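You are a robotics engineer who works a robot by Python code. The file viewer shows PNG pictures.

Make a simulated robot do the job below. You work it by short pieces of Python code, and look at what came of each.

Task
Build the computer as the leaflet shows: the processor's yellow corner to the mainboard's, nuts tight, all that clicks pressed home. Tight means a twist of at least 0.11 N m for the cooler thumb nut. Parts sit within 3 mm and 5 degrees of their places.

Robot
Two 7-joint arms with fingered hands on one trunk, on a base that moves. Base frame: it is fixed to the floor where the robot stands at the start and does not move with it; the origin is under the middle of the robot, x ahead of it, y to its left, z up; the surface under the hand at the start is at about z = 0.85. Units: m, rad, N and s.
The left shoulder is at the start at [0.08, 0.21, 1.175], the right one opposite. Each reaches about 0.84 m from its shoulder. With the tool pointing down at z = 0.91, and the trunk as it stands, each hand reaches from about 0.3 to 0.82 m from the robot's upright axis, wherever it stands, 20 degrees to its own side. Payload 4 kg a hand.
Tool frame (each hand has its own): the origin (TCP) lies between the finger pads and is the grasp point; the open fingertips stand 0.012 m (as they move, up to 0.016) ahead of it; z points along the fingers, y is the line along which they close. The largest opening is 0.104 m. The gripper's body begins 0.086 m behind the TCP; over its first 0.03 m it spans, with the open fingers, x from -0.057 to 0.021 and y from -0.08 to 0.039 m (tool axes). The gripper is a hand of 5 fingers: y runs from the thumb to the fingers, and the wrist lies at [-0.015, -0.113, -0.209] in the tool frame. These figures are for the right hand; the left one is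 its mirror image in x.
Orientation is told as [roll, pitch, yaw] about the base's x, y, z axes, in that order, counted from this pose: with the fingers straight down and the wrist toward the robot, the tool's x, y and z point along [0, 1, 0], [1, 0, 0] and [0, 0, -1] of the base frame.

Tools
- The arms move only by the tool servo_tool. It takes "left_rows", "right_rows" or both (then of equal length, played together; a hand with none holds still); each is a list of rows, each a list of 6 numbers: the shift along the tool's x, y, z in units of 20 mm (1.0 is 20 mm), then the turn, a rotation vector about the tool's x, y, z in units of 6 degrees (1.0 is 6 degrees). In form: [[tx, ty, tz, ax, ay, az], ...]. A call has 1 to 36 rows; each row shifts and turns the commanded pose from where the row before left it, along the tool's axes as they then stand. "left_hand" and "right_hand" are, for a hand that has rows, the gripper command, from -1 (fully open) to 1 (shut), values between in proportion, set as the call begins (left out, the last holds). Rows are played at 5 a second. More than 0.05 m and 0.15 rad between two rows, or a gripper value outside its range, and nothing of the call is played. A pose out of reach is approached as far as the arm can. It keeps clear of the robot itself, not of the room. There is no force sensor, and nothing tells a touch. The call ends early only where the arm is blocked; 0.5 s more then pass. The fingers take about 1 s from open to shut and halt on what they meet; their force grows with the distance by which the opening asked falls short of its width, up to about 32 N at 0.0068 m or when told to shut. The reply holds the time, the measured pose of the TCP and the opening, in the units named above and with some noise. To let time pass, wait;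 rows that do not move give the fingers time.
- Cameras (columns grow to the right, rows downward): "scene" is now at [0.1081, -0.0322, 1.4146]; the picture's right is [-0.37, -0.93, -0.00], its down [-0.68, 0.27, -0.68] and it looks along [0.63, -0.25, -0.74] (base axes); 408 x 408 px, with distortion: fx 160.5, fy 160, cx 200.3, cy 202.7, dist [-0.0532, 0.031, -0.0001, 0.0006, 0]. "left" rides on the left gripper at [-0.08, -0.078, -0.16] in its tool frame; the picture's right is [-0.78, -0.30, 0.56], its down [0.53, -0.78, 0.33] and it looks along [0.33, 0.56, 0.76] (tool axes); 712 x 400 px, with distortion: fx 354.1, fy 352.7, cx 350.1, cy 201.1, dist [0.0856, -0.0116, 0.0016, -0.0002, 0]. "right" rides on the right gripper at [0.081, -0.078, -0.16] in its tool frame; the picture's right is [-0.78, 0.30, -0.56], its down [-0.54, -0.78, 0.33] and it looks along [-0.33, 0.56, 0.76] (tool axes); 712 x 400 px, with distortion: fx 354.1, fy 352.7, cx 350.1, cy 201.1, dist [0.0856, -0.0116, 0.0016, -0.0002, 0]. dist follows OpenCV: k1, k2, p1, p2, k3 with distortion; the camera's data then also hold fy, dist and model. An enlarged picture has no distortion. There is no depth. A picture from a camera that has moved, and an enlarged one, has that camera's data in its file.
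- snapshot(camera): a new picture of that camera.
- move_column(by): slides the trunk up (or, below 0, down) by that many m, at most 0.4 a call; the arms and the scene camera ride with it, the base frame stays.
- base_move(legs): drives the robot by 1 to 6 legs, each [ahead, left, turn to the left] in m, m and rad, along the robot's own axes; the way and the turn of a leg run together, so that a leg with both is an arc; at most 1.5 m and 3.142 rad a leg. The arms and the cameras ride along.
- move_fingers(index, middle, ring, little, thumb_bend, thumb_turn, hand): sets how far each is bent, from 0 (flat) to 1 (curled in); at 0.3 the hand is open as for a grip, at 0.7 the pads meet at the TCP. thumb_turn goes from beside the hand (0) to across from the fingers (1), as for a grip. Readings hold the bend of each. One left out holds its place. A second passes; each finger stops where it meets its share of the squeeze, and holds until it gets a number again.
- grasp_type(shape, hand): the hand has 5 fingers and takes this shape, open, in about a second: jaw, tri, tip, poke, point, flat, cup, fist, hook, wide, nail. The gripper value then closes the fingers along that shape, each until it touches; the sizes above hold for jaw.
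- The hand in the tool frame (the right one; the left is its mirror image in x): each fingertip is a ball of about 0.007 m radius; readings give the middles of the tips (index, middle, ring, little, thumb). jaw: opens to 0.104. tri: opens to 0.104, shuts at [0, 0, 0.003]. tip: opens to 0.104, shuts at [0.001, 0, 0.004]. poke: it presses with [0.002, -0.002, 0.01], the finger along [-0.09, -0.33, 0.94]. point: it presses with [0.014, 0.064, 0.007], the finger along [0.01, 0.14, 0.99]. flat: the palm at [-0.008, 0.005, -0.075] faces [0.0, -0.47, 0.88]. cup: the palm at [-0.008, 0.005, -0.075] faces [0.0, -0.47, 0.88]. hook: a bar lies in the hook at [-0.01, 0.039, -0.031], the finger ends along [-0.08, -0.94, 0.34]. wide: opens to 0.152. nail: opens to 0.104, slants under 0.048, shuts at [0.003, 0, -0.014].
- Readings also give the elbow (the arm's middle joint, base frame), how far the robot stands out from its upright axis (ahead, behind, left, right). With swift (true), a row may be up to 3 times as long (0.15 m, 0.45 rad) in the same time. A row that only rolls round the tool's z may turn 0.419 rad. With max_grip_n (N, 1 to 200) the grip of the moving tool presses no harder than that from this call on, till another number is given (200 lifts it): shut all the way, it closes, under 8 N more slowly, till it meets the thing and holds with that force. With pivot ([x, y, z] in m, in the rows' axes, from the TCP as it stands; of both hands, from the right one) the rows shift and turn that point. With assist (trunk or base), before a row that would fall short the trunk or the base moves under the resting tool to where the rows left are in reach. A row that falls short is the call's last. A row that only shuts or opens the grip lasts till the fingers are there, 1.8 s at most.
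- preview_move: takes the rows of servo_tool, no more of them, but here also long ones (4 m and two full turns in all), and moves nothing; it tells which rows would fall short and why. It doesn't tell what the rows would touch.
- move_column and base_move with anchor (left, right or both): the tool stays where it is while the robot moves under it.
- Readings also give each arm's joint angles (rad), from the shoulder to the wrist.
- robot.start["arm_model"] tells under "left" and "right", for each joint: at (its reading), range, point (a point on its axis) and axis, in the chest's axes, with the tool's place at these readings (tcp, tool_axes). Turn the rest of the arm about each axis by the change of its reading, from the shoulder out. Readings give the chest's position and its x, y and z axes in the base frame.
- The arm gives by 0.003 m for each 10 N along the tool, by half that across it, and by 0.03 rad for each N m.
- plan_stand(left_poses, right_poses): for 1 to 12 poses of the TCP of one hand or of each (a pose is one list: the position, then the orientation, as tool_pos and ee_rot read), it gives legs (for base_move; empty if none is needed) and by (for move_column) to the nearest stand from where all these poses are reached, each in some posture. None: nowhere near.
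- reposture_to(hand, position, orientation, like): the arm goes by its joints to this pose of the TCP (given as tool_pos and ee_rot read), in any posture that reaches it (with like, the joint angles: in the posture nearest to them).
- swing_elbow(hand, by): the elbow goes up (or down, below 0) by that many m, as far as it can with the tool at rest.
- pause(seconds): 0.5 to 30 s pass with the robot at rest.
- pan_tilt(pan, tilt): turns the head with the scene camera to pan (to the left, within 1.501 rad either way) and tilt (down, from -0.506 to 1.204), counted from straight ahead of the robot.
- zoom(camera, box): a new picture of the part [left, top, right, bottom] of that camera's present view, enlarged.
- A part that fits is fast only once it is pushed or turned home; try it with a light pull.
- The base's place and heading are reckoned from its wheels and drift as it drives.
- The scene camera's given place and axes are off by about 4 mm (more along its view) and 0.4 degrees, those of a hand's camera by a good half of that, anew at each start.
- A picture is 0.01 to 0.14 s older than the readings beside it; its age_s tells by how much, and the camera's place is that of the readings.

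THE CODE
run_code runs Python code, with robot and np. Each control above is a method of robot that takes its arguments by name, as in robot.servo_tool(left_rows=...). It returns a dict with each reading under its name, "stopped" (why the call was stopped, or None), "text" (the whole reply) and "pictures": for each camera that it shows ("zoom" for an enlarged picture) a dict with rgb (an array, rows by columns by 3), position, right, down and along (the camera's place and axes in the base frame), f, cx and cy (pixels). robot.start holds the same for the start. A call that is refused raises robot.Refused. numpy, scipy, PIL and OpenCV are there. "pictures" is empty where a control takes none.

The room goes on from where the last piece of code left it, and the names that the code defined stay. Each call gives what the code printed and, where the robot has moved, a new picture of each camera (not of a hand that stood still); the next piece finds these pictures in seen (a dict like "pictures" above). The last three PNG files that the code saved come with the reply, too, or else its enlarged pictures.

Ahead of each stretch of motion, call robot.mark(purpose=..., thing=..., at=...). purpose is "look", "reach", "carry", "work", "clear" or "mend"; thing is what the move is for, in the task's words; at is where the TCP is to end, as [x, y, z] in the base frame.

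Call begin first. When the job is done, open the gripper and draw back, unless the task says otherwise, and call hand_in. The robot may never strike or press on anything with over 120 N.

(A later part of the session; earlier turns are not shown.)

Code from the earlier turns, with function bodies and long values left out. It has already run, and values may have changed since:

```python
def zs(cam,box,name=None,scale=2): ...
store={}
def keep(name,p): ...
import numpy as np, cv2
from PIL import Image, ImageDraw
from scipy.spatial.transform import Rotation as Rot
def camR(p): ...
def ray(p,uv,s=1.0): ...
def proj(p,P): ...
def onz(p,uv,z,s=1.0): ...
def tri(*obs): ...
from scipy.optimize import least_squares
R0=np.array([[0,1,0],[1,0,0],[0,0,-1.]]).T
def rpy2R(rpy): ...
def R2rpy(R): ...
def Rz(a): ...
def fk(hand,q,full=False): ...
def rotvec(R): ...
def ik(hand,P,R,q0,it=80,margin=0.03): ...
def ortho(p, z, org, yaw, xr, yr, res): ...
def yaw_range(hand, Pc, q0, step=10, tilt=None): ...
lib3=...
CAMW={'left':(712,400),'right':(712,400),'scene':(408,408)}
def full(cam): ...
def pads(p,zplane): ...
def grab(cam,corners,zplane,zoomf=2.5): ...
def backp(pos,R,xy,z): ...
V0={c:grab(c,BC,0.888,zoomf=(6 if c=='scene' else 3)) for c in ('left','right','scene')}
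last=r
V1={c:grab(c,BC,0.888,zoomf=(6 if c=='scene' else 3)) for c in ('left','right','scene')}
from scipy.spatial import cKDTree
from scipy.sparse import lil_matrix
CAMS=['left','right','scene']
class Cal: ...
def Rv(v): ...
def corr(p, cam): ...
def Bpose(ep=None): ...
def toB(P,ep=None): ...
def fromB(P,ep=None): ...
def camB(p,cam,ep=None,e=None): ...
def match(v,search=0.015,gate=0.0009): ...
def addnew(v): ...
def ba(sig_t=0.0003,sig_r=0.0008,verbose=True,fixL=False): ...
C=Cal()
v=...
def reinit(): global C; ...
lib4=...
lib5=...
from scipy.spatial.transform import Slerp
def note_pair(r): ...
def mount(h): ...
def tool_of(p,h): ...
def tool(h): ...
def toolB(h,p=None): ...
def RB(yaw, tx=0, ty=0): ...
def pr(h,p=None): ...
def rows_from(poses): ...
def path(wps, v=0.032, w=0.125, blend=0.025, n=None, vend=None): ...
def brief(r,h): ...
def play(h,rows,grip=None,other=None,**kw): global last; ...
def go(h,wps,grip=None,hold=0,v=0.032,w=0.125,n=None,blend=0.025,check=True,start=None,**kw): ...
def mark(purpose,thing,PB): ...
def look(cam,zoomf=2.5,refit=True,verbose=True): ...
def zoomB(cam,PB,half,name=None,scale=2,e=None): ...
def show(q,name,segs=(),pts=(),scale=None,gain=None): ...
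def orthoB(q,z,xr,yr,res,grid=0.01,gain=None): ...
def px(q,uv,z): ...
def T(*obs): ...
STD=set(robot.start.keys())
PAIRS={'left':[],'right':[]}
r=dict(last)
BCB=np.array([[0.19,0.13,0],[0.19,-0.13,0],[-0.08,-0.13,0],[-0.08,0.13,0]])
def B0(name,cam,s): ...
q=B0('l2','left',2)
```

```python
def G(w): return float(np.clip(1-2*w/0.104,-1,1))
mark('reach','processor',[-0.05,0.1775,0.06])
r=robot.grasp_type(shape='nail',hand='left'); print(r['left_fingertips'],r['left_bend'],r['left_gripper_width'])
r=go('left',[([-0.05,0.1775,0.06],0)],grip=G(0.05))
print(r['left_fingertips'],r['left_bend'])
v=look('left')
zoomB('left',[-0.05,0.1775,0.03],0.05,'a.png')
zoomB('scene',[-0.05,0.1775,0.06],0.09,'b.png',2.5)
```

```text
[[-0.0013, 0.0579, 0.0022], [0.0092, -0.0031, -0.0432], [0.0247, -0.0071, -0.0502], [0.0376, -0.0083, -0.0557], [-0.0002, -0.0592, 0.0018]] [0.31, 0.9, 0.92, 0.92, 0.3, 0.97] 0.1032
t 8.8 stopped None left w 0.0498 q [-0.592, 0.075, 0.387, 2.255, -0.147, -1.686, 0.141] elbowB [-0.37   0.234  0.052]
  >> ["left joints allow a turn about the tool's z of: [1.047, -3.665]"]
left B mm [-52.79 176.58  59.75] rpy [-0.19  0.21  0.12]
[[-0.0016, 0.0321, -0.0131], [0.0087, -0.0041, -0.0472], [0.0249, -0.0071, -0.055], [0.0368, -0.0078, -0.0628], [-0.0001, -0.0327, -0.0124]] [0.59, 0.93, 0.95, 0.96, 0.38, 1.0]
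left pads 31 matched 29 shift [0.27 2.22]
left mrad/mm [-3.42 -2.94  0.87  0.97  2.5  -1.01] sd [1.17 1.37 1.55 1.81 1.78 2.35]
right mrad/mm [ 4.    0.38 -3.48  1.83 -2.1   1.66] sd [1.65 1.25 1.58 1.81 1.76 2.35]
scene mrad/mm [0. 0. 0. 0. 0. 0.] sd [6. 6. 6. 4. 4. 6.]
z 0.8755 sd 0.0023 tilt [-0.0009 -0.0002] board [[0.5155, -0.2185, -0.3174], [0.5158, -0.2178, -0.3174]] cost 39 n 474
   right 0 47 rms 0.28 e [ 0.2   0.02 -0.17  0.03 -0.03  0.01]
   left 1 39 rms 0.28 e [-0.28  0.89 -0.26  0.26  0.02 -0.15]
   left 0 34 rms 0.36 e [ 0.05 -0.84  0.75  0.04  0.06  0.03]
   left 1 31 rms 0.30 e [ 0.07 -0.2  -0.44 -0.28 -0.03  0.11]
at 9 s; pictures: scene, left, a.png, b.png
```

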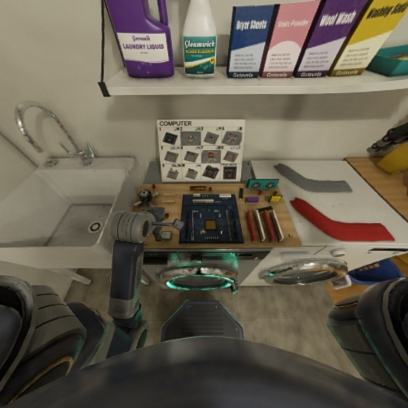

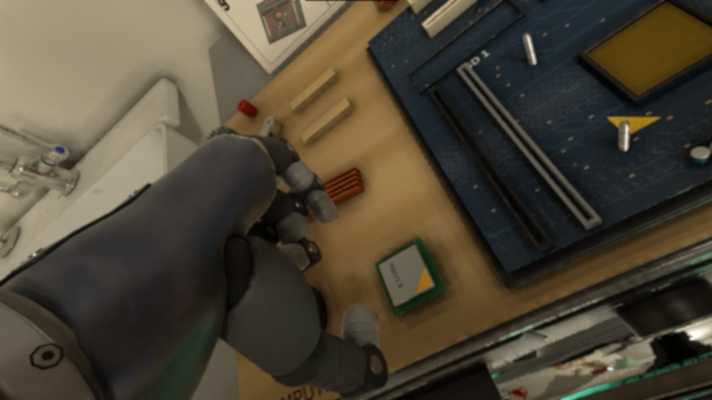

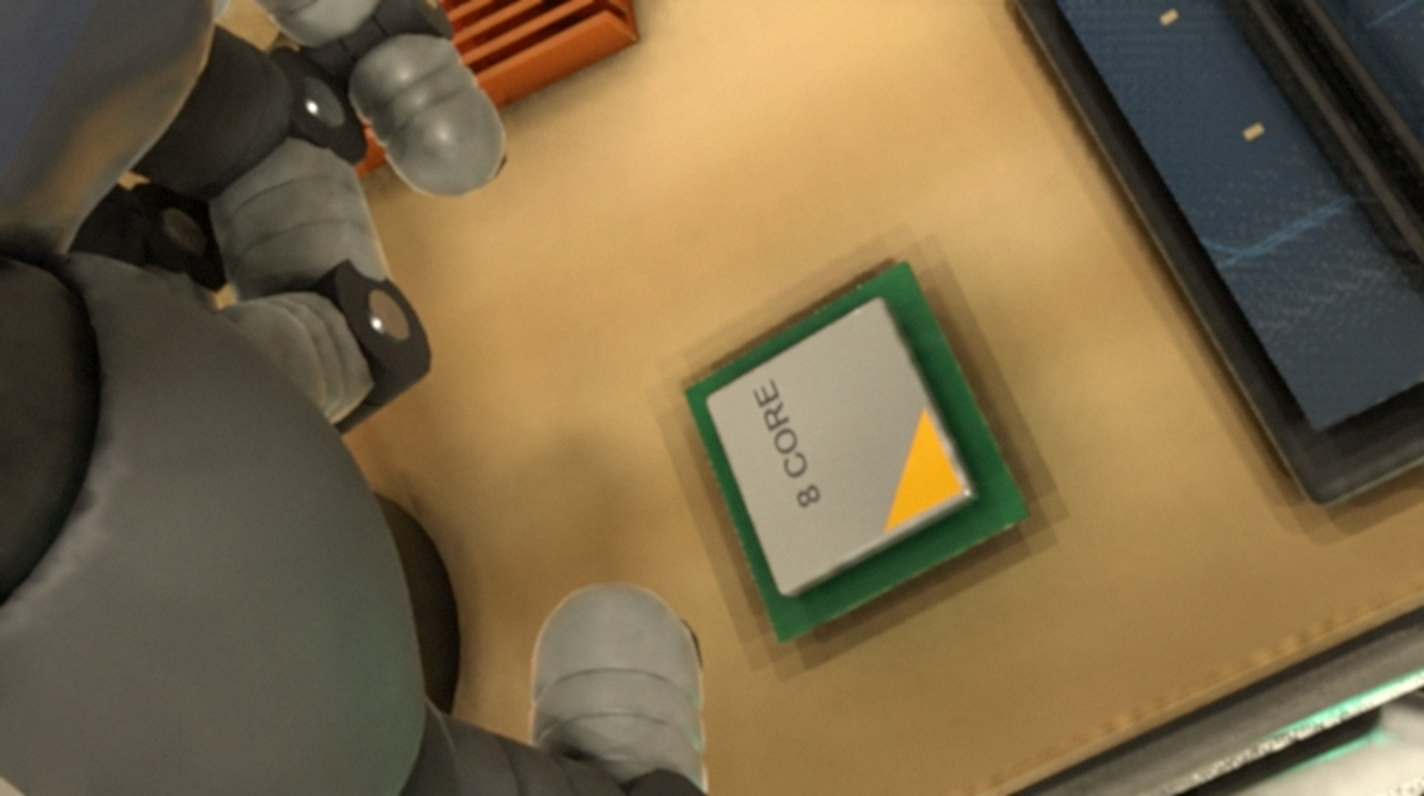

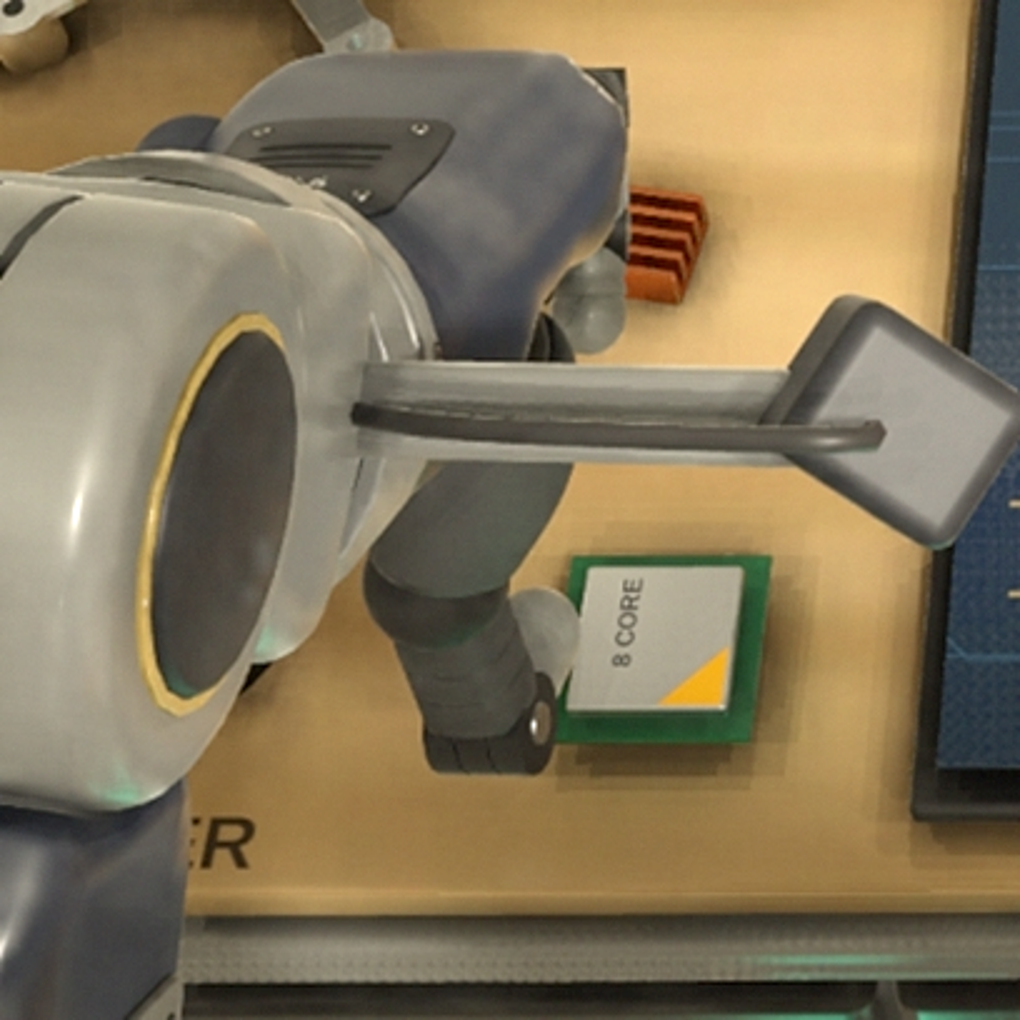

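```python
lib3=lib3.replace("    m=(top>22)&(bg<75)","    lowres=s<1.6\n    m=(top>(10 if lowres else 22))&(bg<85)").replace("if pk<35: continue","if pk<(17 if lowres else 35): continue").replace("if not 0.17<rb<0.6: continue","if not (-0.15 if lowres else 0.17)<rb<0.6: continue").replace("if not(1.8<area<7 and ev[1]<1.05 and ev[0]>0.25): continue","if not(1.8<area<(12 if lowres else 7) and ev[1]<(1.3 if lowres else 1.05) and ev[0]>0.25): continue")
open('lib3.py','w').write(lib3); exec(lib3)
vL2=C.views[-1]
vS=look('scene',6)
qL=zoomB('left',[0,0,0],0.045,'a.png',e=vL2['e'])
qS=zoomB('scene',[0,0,0],0.06,'b.png',3,e=vS.get('e'))
qR0=camB(store['r3'],'right',0,V0['right']['e'])
```

```text
scene pads 54 matched 0 shift [0. 0.]
at 9 s; pictures: a.png, b.png
```

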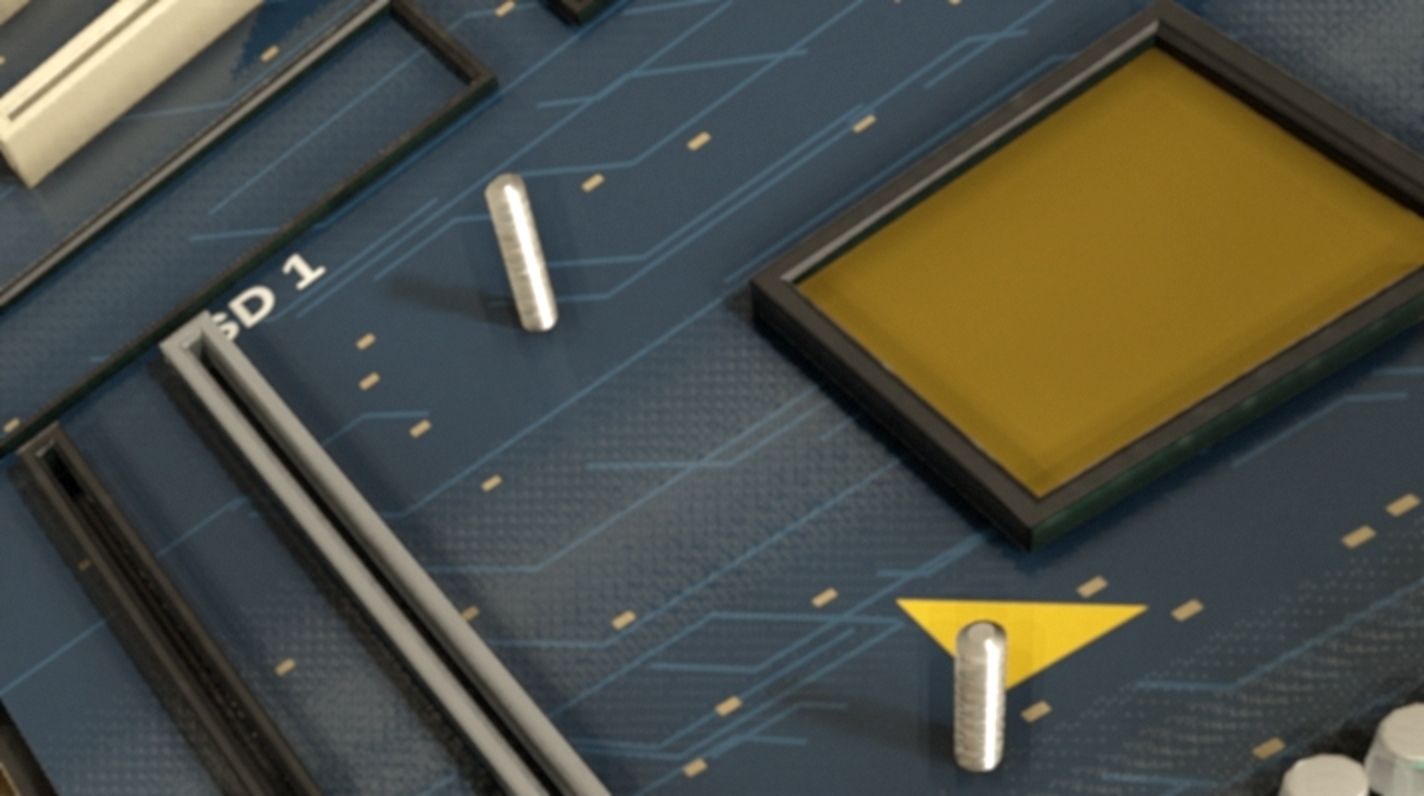

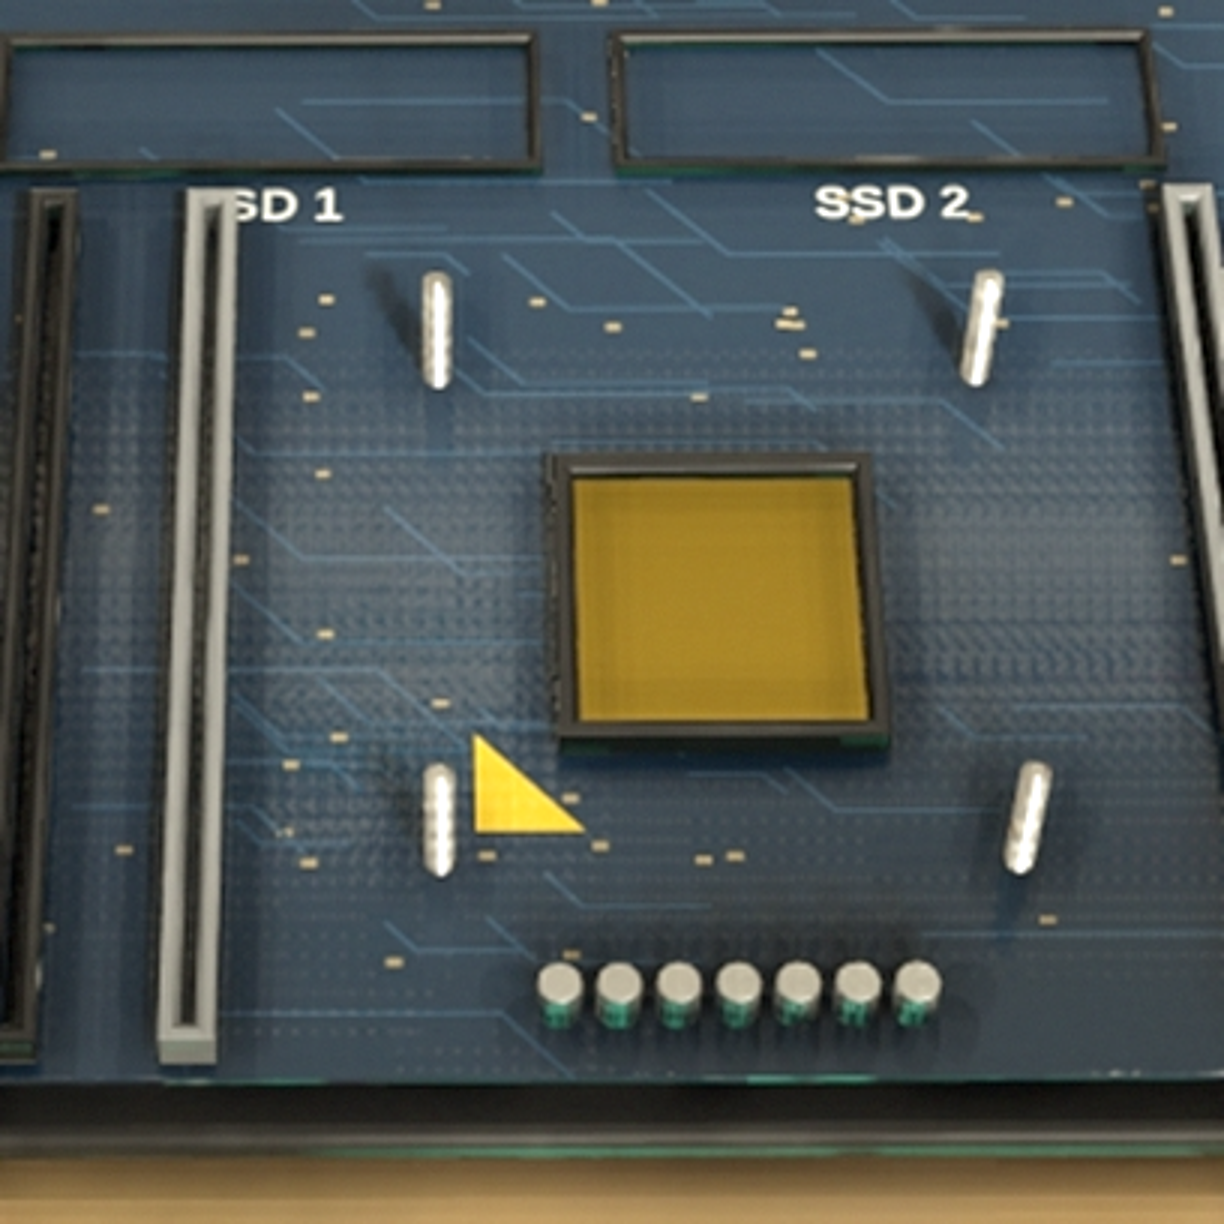

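```python
print(match(vS,0.03),vS.get('shift'))
C.views.append(vS); ba()
print(match(vS,0.005),vS.get('shift')); ba()
```

```text
50 [-0.007   0.0113]
left mrad/mm [-3.37 -2.78  1.18  1.52  0.81 -1.2 ] sd [1.14 1.31 1.48 1.67 1.64 2.19]
right mrad/mm [ 3.82  0.42 -3.22  3.27 -2.25  2.35] sd [1.59 1.25 1.55 1.68 1.64 2.19]
scene mrad/mm [ 0.83 -4.83 -3.04 -6.82  5.58 -2.51] sd [1.52 1.83 1.65 1.8  1.75 2.28]
z 0.8760 sd 0.0021 tilt [-0.0009 -0.0001] board [[0.5164, -0.2199, -0.3177], [0.5163, -0.2194, -0.3177]] cost 54 n 580
   right 0 47 rms 0.27 e [ 0.19  0.02 -0.16  0.05 -0.03  0.02]
   left 1 39 rms 0.28 e [-0.26  0.88 -0.27  0.3   0.02 -0.13]
   left 0 34 rms 0.36 e [ 0.02 -0.85  0.8   0.02  0.07  0.02]
   left 1 31 rms 0.30 e [ 0.08 -0.17 -0.46 -0.3  -0.08  0.1 ]
   scene 1 50 rms 0.29 e [ 0.01 -0.09 -0.05 -0.04  0.03 -0.01]
50 [0. 0.]
left mrad/mm [-3.37 -2.78  1.18  1.52  0.81 -1.2 ] sd [1.14 1.31 1.48 1.67 1.64 2.19]
right mrad/mm [ 3.82  0.42 -3.22  3.27 -2.25  2.35] sd [1.59 1.25 1.55 1.68 1.64 2.19]
scene mrad/mm [ 0.83 -4.83 -3.04 -6.82  5.58 -2.51] sd [1.52 1.83 1.65 1.8  1.75 2.28]
z 0.8760 sd 0.0021 tilt [-0.0009 -0.0001] board [[0.5164, -0.2199, -0.3177], [0.5163, -0.2194, -0.3177]] cost 54 n 580
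   right 0 47 rms 0.27 e [ 0.19  0.02 -0.16  0.05 -0.03  0.02]
   left 1 39 rms 0.28 e [-0.26  0.88 -0.27  0.3   0.02 -0.13]
   left 0 34 rms 0.36 e [ 0.02 -0.85  0.8   0.02  0.07  0.02]
   left 1 31 rms 0.30 e [ 0.08 -0.17 -0.46 -0.3  -0.08  0.1 ]
   scene 1 50 rms 0.29 e [ 0.01 -0.09 -0.05 -0.04  0.03 -0.01]
at 9 s; pictures: none, as the robot has not moved
```

```python
lib6 = r'''
def reg(p,v,s=2):
    raw=p.get('raw',p); q=camB(raw,v['cam'],v['ep'],v.get('e')); q['raw']=raw; q['cam']=v['cam']; q['s']=p.get('s',s); return q
def tiles(v): return [reg(p,v) for p in v['tiles']]
def seg(A,B,n=14,m=0.1):
    A=np.array(A,float);B=np.array(B,float); t=np.linspace(m,1-m,n)[:,None]; return A+(B-A)*t
def rect(cx,cy,z,lx,ly,yaw=0,n=14,m=0.1):
    c=np.array([[1,1],[1,-1],[-1,-1],[-1,1]])*[lx/2,ly/2]; P=np.c_[c,np.zeros(4)]@Rz(yaw).T+[cx,cy,z]
    return [seg(P[i],P[(i+1)%4],n,m) for i in range(4)]  # back, right, front, left
def circ(c,r,R=np.eye(3),n=40,a0=0,a1=2*np.pi):
    a=np.linspace(a0,a1,n); return np.array(c)+np.c_[np.cos(a),np.sin(a),0*a]@R.T*r
def cylsil(q,c,r,z0,z1,ax=np.array([0,0,1.]),n=12):
    c=np.array(c,float); d=q['position']-c; d=d-ax*(d@ax); D=np.linalg.norm(d); d/=D; t=np.cross(ax,d); out=[]
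    for sg in (1,-1):
        o=c+r*(d*r/D+sg*t*np.sqrt(1-(r/D)**2)); out.append(seg(o+ax*z0,o+ax*z1,n,0))
    return out
def nearside(q,c,r,near=True,span=75,n=20,R=np.eye(3)):
    d=(q['position']-np.array(c))@R; a=np.arctan2(d[1],d[0])+(0 if near else np.pi)
    return circ(c,r,R,n,a-np.radians(span),a+np.radians(span))
def efit(model,x0,pics,search=(1.2,0.7,0.4,0.3),free=None,prior=None,feat=None,verbose=True,thr=3.0):
    # x in mm / degrees as the model likes; model(x,q) -> list of polylines in mm
    x=np.array(x0,float); free=np.arange(len(x)) if free is None else np.array(free)
    ims=[cv2.GaussianBlur((q['rgb'].astype(np.float32) if feat is None else feat(q['rgb'].astype(np.float32))),(0,0),0.7) for q in pics]
    def mm(q):
        q=dict(q); q['position']=q['position']*1e3; return q
    pm=[mm(q) for q in pics]
    for sr in search:
        obs=[]
        for q,im in zip(pm,ims):
            ls=model(x,q); H,W=im.shape[:2]
            if not ls: obs.append(None); continue
            uv=np.vstack([proj(q,l) for l in ls]); tg=np.vstack([np.gradient(proj(q,l),axis=0) for l in ls])
            nr=np.c_[-tg[:,1],tg[:,0]]; nr/=np.linalg.norm(nr,axis=1,keepdims=True)+1e-12
            P=np.vstack(ls); sc=q['f']/np.mean((P-q['position'])@q['along']); rp=max(sr*sc,1.5)
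            ts=np.arange(-rp-1,rp+1.01,0.25); g=0
            for off in (-1,0,1):
                pp=uv[:,None]+nr[:,None]*ts[None,:,None]+off*np.c_[nr[:,1],-nr[:,0]][:,None]
                a=cv2.remap(im,pp[...,0].astype(np.float32),pp[...,1].astype(np.float32),cv2.INTER_CUBIC,borderMode=cv2.BORDER_REPLICATE)
                if a.ndim==2: a=a[...,None]
                g=g+(a[:,4:]-a[:,:-4])/3
            g=np.linalg.norm(g,axis=-1); tt=ts[2:-2]
            pk=np.zeros_like(g,bool); pk[:,1:-1]=(g[:,1:-1]>=g[:,:-2])&(g[:,1:-1]>=g[:,2:])
            scr=g*pk*np.exp(-0.5*(tt/(rp*1.0))**2); k=np.clip(scr.argmax(1),1,len(tt)-2); ii=np.arange(len(k))
            den=g[ii,k-1]-2*g[ii,k]+g[ii,k+1]; sub=np.where(den<-1e-6,0.5*(g[ii,k-1]-g[ii,k+1])/np.minimum(den,-1e-6),0)
            d=tt[k]+np.clip(sub,-1,1)*0.25
            ok=(scr[ii,k]>thr)&(uv[:,0]>3)&(uv[:,0]<W-4)&(uv[:,1]>3)&(uv[:,1]<H-4)
            obs.append((uv+nr*d[:,None],nr,ok,sc))
        def res(xf):
            xx=x.copy(); xx[free]=xf; out=[]
            for q,o in zip(pm,obs):
                if o is None: continue
                uv=proj(q,np.vstack(model(xx,q))); out.append((((uv-o[0])*o[1]).sum(1))[o[2]]/0.5)
            if prior is not None: out.append(((xx-np.array(x0))/np.array(prior))[free])
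            return np.concatenate(out)
        s=least_squares(res,x[free],loss='cauchy',f_scale=2.0 if sr>0.6 else 1.2,diff_step=None,x_scale=1.0); x[free]=s.x
    r=s.fun
    try: sd=np.sqrt(np.diag(np.linalg.inv(s.jac.T@s.jac)))
    except Exception: sd=np.full(len(free),np.nan)
    if verbose: print('fit',np.round(x,2),'sd',np.round(sd,2),'n',len(r),'inl',int((abs(r)<2).sum()))
    return x
def ov(q,model,x,name=None,crop=True,size=900,pad=30):
    qm=dict(q); qm['position']=q['position']*1e3; ls=model(x,qm); H,W=q['rgb'].shape[:2]
    uv=np.vstack([proj(qm,l) for l in ls])
    if crop:
        lo=np.maximum(uv.min(0)-pad,0).astype(int); hi=np.minimum(uv.max(0)+pad,[W,H]).astype(int)
        if (hi<=lo).any(): lo=np.array([0,0]);hi=np.array([W,H])
    else: lo=np.array([0,0]);hi=np.array([W,H])
    a=q['rgb'][lo[1]:hi[1],lo[0]:hi[0]]; gain=min(2.5,235/max(1,np.percentile(a,99.5)))
    a=(255*np.clip(a*gain/255.,0,1)**0.85).astype(np.uint8); s=size/max(a.shape[:2])
    im=Image.fromarray(a).resize((int(a.shape[1]*s),int(a.shape[0]*s)),Image.BICUBIC); d=ImageDraw.Draw(im)
    for l in ls:
        for u,v in (proj(qm,l)-lo+0.5)*s-0.5: d.ellipse([u-1,v-1,u+1,v+1],fill=(255,0,255))
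    if name: im.save(name)
    return im
def sheet(ims,name,cols=2):
    w=max(i.width for i in ims); rows=[ims[i:i+cols] for i in range(0,len(ims),cols)]
    hs=[max(i.height for i in r) for r in rows]; S=Image.new('RGB',(w*min(cols,len(ims)),sum(hs))); y=0
    for r,h in zip(rows,hs):
        for k,i in enumerate(r): S.paste(i,(k*w,y))
        y+=h
    S.save(name)
def best_tile(v,Pmm):
    bt=None
    for q in tiles(v):
        u=proj(q,np.array(Pmm)*1e-3); H,W=q['rgb'].shape[:2]; m=min(u[0],W-u[0],u[1],H-u[1])
        if bt is None or m>bt[0]: bt=(m,q)
    return bt[1]
'''
open('lib6.py','w').write(lib6); exec(lib6)
qL=reg(qL,vL2); qS=reg(qS,vS)
print(T((qL,(752,279)),(qS,(553,455))),T((qL,(1031,524)),(qS,(560,737))),T((qL,(1163,0)),(qS,(872,453))))
print(T((qL,(505,185)),(qS,(437,277))),T((qL,(981,633)),(qS,(440,772))))
print(T((qL,(799,288)),(qS,(574,479))),T((qL,(1157,47)),(qS,(852,477))))
```

```text
(array([17.23, 21.09,  5.23]), array([0.04, 0.04])) (array([-28.62,  21.07,   4.66]), array([0.25, 0.25])) (array([ 18.18, -25.65,   3.79]), array([0.05, 0.05]))
(array([35.11, 37.81, 24.77]), array([0.19, 0.19])) (array([-45.34,  38.  ,  25.14]), array([0.05, 0.05]))
(array([13.78, 18.04,  3.66]), array([0.21, 0.21])) (array([ 14.94, -22.68,   1.97]), array([0.19, 0.19]))
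at 9 s; pictures: none, as the robot has not moved
```

```python
VS=[V0['right'],V0['left'],V1['left'],vL2]
def m_studs(x,q):
    out=[]
    for i in range(4):
        c=[x[2*i],x[2*i+1],0]
        out+=cylsil(q,c,x[8],3,19)
    return out
pics=[t for v in VS for t in tiles(v)]+[qL,qS]
xs=efit(m_studs,[35,37.8,35,-42.2,-45,-42.2,-45,37.8,2.0],pics,search=(1.2,0.8,0.5,0.3))
def m_sock(x,q): 
    r=rect(x[0],x[1],x[2],x[3],x[4],np.radians(x[5])); return r
xk=efit(m_sock,[-5.3,-2.2,4.5,46.6,46.6,0],pics,search=(0.8,0.5,0.3))
sheet([ov(best_tile(v,[-5,-2,0]),lambda x,q:m_sock(xk,q)+m_studs(xs,q),0,size=750) for v in (V0['right'],V0['left'],vL2)]+[ov(qL,lambda x,q:m_sock(xk,q)+m_studs(xs,q),0,size=750)],'a.png')
```

```text
fit [ 34.6   38.15  34.49 -41.94 -45.62 -42.03 -45.57  38.26   1.99] sd [0.02 0.01 0.11 0.08 0.03 0.04 0.07 0.05 0.01] n 610 inl 591
fit [-5.66 -1.91  5.17 46.29 46.16 -0.07] sd [0.02 0.01 0.03 0.03 0.02 0.05] n 441 inl 415
at 9 s; pictures: a.png
```

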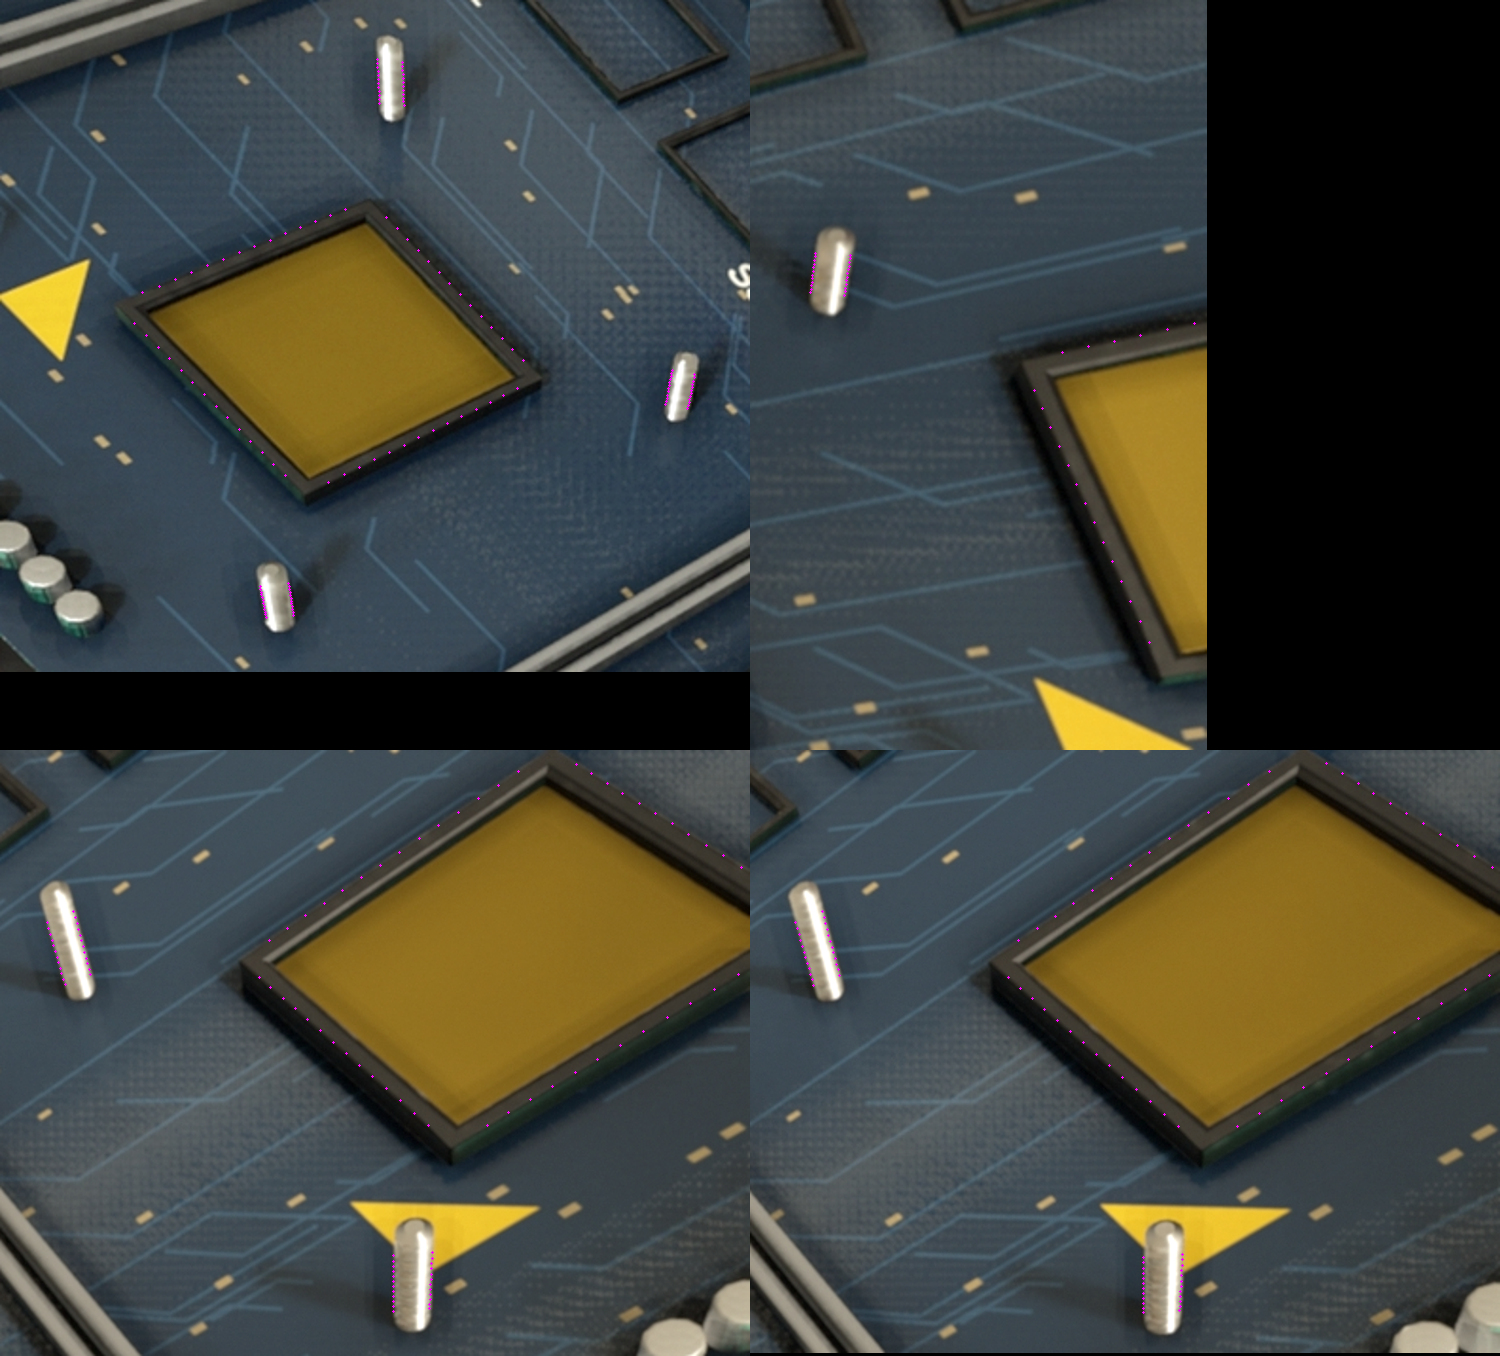

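```python
S4=xs[:8].reshape(4,2); c0=S4.mean(0); N4=np.array([[40,40],[40,-40],[-40,-40],[-40,40.]])
zc=(S4-c0)@[1,1j]; zn=N4@[1,1j]; k=(zc*zn.conj()).sum()/(abs(zn)**2).sum(); print(c0,abs(k),np.degrees(np.angle(k)))
Lc=((C.L-c0*1e-3)@[1,1j])/k; C.L=np.c_[Lc.real,Lc.imag]
for ep in (0,1):
    o=fromB([c0[0]*1e-3,c0[1]*1e-3,0],ep); C.board[ep]=[o[0],o[1],C.board[ep][2]+np.angle(k)]
C.L0=C.L.copy()
lib4=lib4.replace("L0=C.L.copy(); iL","L0=C.L.copy(); L0[:len(C.L0)]=C.L0; Ls=np.full(L0.shape,0.05); Ls[:len(C.L0)]=0.00015; iL").replace("out.append((C.L-L0).ravel()/(1e-6 if fixL else 0.08))","out.append(((C.L-L0)/Ls).ravel())")
open('lib4.py','w').write(lib4); exec(lib4); ba()
qC=zoomB('left',[-0.045,0.179,-0.003],0.035,e=vL2['e'])
qC0=reg(store['l2'],V0['left']); qC1=reg(store['l4'],V0['left']); qCs=zoomB('scene',[-0.045,0.179,-0.003],0.05,e=vS['e'])
def m_cpu(x,q):
    return rect(x[0],x[1],x[2],x[4],x[4],np.radians(x[3]))+rect(x[0],x[1],x[2]+x[5],x[6],x[6],np.radians(x[3]),m=0.15)
for z in (-6,-4,-2,0): 
    xc=efit(m_cpu,[-45,179.5,z,0,40,3,31],[qC,qC0,qC1,qCs],search=(2,1.2,0.8,0.5,0.3))
sheet([ov(q,m_cpu,xc,size=700) for q in (qC,qC0,qCs)],'a.png')
```

```text
[-5.5214 -1.8904] 1.0020760606689019 -0.03324570405549182
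left mrad/mm [-3.34 -2.6   1.35  1.71  0.76 -1.57] sd [1.13 1.24 1.45 1.66 1.64 2.17]
right mrad/mm [ 3.73  0.41 -3.15  3.09 -2.31  2.28] sd [1.56 1.23 1.54 1.67 1.64 2.19]
scene mrad/mm [ 0.81 -4.61 -2.91 -6.61  5.53 -2.12] sd [1.52 1.78 1.63 1.79 1.75 2.26]
z 0.8769 sd 0.0020 tilt [-0.0009 -0.0002] board [[0.5102, -0.22, -0.3184], [0.51, -0.2196, -0.3185]] cost 56 n 580
   right 0 47 rms 0.27 e [ 0.18  0.02 -0.16  0.05 -0.04  0.02]
   left 1 39 rms 0.28 e [-0.49  0.87 -0.14  0.33  0.18 -0.01]
   left 0 34 rms 0.36 e [ 0.04 -0.82  0.76  0.06  0.09  0.07]
   left 1 31 rms 0.30 e [ 0.28 -0.18 -0.55 -0.36 -0.26 -0.07]
   scene 1 50 rms 0.30 e [ 0.01 -0.08 -0.05 -0.04  0.03 -0.01]
fit [-43.41 179.19  -7.35   0.05  40.25   4.28  30.97] sd [0.03 0.03 0.09 0.06 0.03 0.06 0.02] n 440 inl 401
fit [-43.41 179.17  -7.34   0.03  40.26   4.3   30.98] sd [0.03 0.03 0.09 0.06 0.03 0.05 0.02] n 440 inl 399
fit [-43.37 179.25  -4.87  -0.03  41.04   1.66  30.98] sd [0.03 0.04 0.12 0.07 0.04 0.07 0.03] n 419 inl 334
fit [-43.37 179.24  -4.81  -0.05  41.05   1.61  30.99] sd [0.03 0.04 0.12 0.07 0.04 0.07 0.03] n 422 inl 336
at 9 s; pictures: a.png
```

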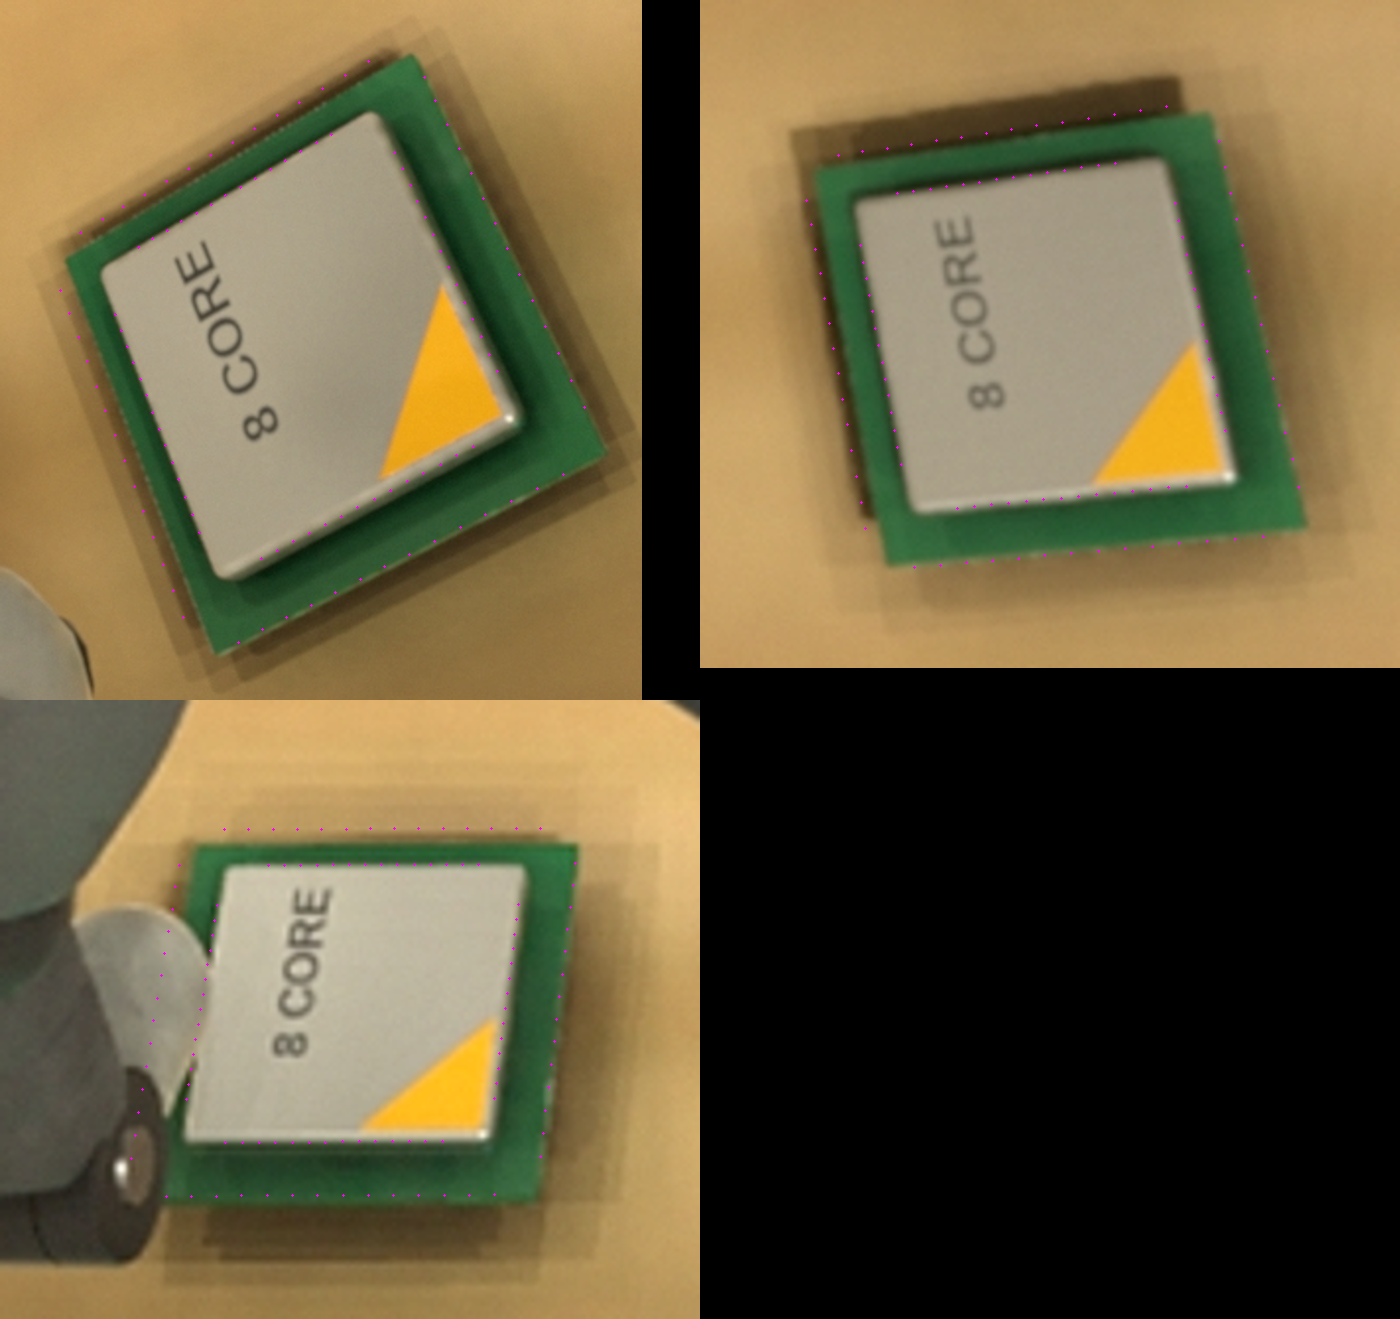

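```python
def redetect(v):
    det=np.array([d for p in v['tiles'] for d in pads(p,C.z)]).reshape(-1,5); k=[];used=np.zeros(len(det),bool)
    for i in range(len(det)):
        if used[i]: continue
        nb=np.linalg.norm(det[:,:2]-det[i,:2],axis=1)<0.002; used|=nb; k.append(det[nb].mean(0))
    v['det']=np.array(k).reshape(-1,5); v['xy']=v['det'][:,:2]
for v in (V0['scene'],V1['scene']):
    redetect(v); v['e']=np.zeros(6); n=match(v,0.015); print(n,len(v['xy']),v.get('shift'))
    if n>=8: C.views.append(v)
ba()
P0={k:reg(store[k],V0[{'s':'scene','l':'left','r':'right'}[k[0]]],{'s':3,'l':2,'r':2.5}[k[0]]) for k in ['s_board','s_right','s_left','l1','l2','l3','l4','r1','r2','r3']}
r1,r2,sr,sl,l1,l2=[P0[k] for k in ('r1','r2','s_right','s_left','l1','l2')]
print('ssd A'); 
for a,b in [((828,170),(97,373)),((866,236),(170,378)),((635,339),(167,553)),((589,270),(91,545))]: print(T((r1,a),(sr,b)))
print('mat corner',T((r1,(1328,645)),(sr,(722,313))))
green=lambda a:(a[...,1]-a[...,0])*2
qC,qC0,qC1,qCs=reg(qC,vL2),reg(qC0,V0['left']),reg(qC1,V0['left']),reg(qCs,vS)
qCo=P0['s_left']
m1=lambda x,q: rect(x[0],x[1],x[2],x[4],x[4],np.radians(x[3]))
efit(m1,[-43.4,179.2,-7.3,0,40],[qC,qC0,qC1,qCs,qCo],feat=green)
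efit(m1,[-43.4,179.2,-3,0,31],[qC,qC0,qC1,qCs,qCo],feat=green)
q=zoomB('scene',[-0.045,0.179,-0.003],0.02,'a.png',2.5,e=vS['e'])
q=zoomB('left',[-0.055,0.17,-0.005],0.012,'b.png',2,e=vL2['e'])
```

```text
48 56 [-0.0004 -0.0009]
27 30 [ 0. -0.]
left mrad/mm [-3.19 -2.61  1.5   2.04 -0.35 -1.03] sd [1.12 1.23 1.43 1.52 1.29 1.8 ]
right mrad/mm [ 3.65  0.53 -2.93  3.67 -2.77  3.23] sd [1.53 1.22 1.48 1.35 1.38 1.96]
scene mrad/mm [ 0.79 -4.63 -2.76 -5.76  4.91 -1.36] sd [1.12 1.54 1.4  1.33 1.52 1.91]
z 0.8766 sd 0.0019 tilt [-0.0009 -0.0002] board [[0.5113, -0.2206, -0.3187], [0.5108, -0.2207, -0.3187]] cost 67 n 742
   right 0 47 rms 0.28 e [ 0.18  0.03 -0.14  0.06 -0.04  0.02]
   left 1 39 rms 0.29 e [-0.5   0.91 -0.16  0.37  0.19 -0.06]
   left 0 34 rms 0.36 e [ 0.08 -0.88  0.8  -0.01  0.08  0.13]
   left 1 31 rms 0.30 e [ 0.26 -0.16 -0.57 -0.33 -0.28 -0.08]
   scene 1 50 rms 0.30 e [ 0.11 -0.17  0.01 -0.08 -0.    0.04]
   scene 0 48 rms 0.26 e [-0.12  0.19  0.07  0.09  0.03 -0.03]
   scene 1 27 rms 0.29 e [ 0.03 -0.1  -0.13 -0.05 -0.   -0.01]
ssd A
(array([ 231.6 , -157.85,  -15.15]), array([0.05, 0.05]))
(array([ 224.47, -178.55,  -12.34]), array([0.07, 0.07]))
(array([ 150.21, -161.97,  -15.76]), array([0.58, 0.58]))
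(array([ 153.99, -140.96,  -15.53]), array([0.02, 0.02]))
mat corner (array([ 257.56, -361.65,  -19.18]), array([2.89, 2.89]))
fit [-43.42 179.16  -6.84  -0.02  40.09] sd [0.03 0.04 0.11 0.07 0.03] n 269 inl 260
fit [-42.84 179.5   -4.2   -0.11  31.5 ] sd [0.06 0.05 0.16 0.1  0.04] n 251 inl 199
at 9 s; pictures: a.png, b.png
```

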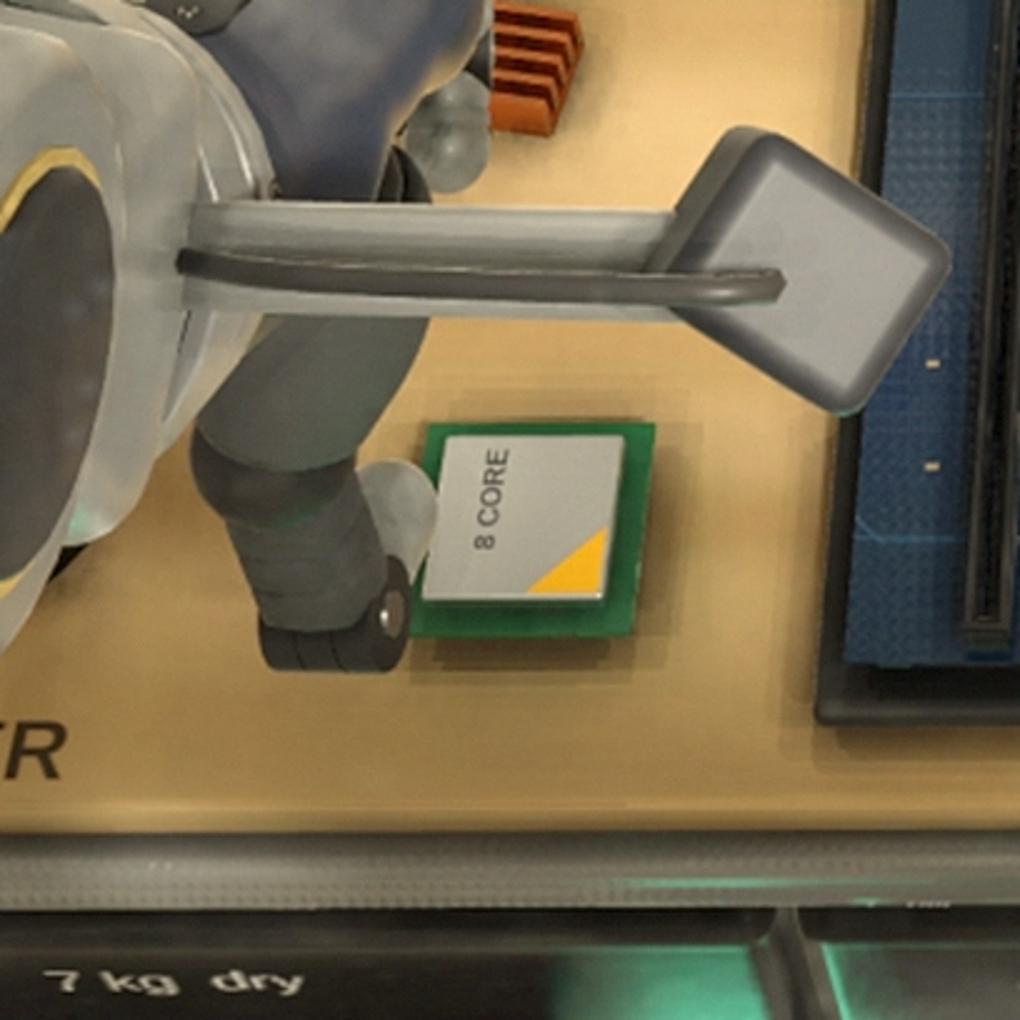

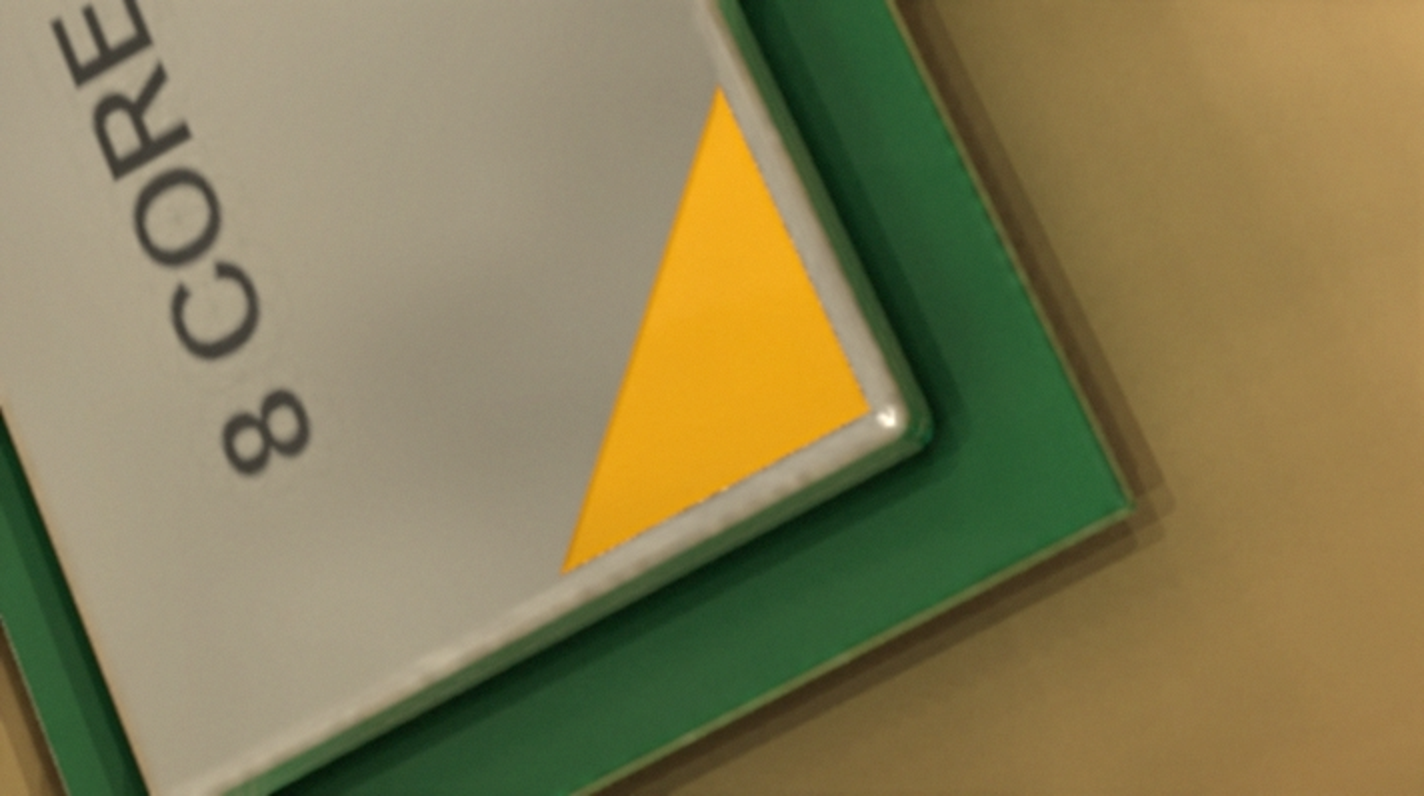

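```python
def tipsB(h,r=None):
    r=r or last; P,R=toolB(h); return (P+np.array(r[h+'_fingertips'])@R.T)*1e3
tp=tipsB('left'); print(tp); pr('left')
def sph(q,c,r,n=40):
    d=q['position']-np.array(c); D=np.linalg.norm(d); d/=D; a=np.cross(d,[0,0,1.]); a/=np.linalg.norm(a); b=np.cross(d,a)
    return circ(np.array(c)+d*r*r/D,r*np.sqrt(1-(r/D)**2),np.array([a,b,d]).T,n)
ims=[]
for i in (0,4):
    q=zoomB('left',tp[i]*1e-3,0.016,e=vL2['e']); ims.append(ov(q,lambda x,q:[sph(q,tp[i],7)],0,size=700,pad=110))
q=zoomB('scene',tp[[0,4]].mean(0)*1e-3,0.03,e=vS['e'])
ims.append(ov(q,lambda x,q:[sph(q,tp[0],7),sph(q,tp[4],7)],0,size=700,pad=60))
sheet(ims,'a.png')
```

```text
[[-14.1574 181.2245  69.5186]
 [-50.2243 191.6535 103.7202]
 [-53.1819 207.8784 111.4847]
 [-53.8433 219.8012 119.2532]
 [-78.9582 182.7792  69.0496]]
left B mm [-46.3  182.82  56.53] rpy [-0.16  0.21 -0.05]
at 9 s; pictures: a.png
```

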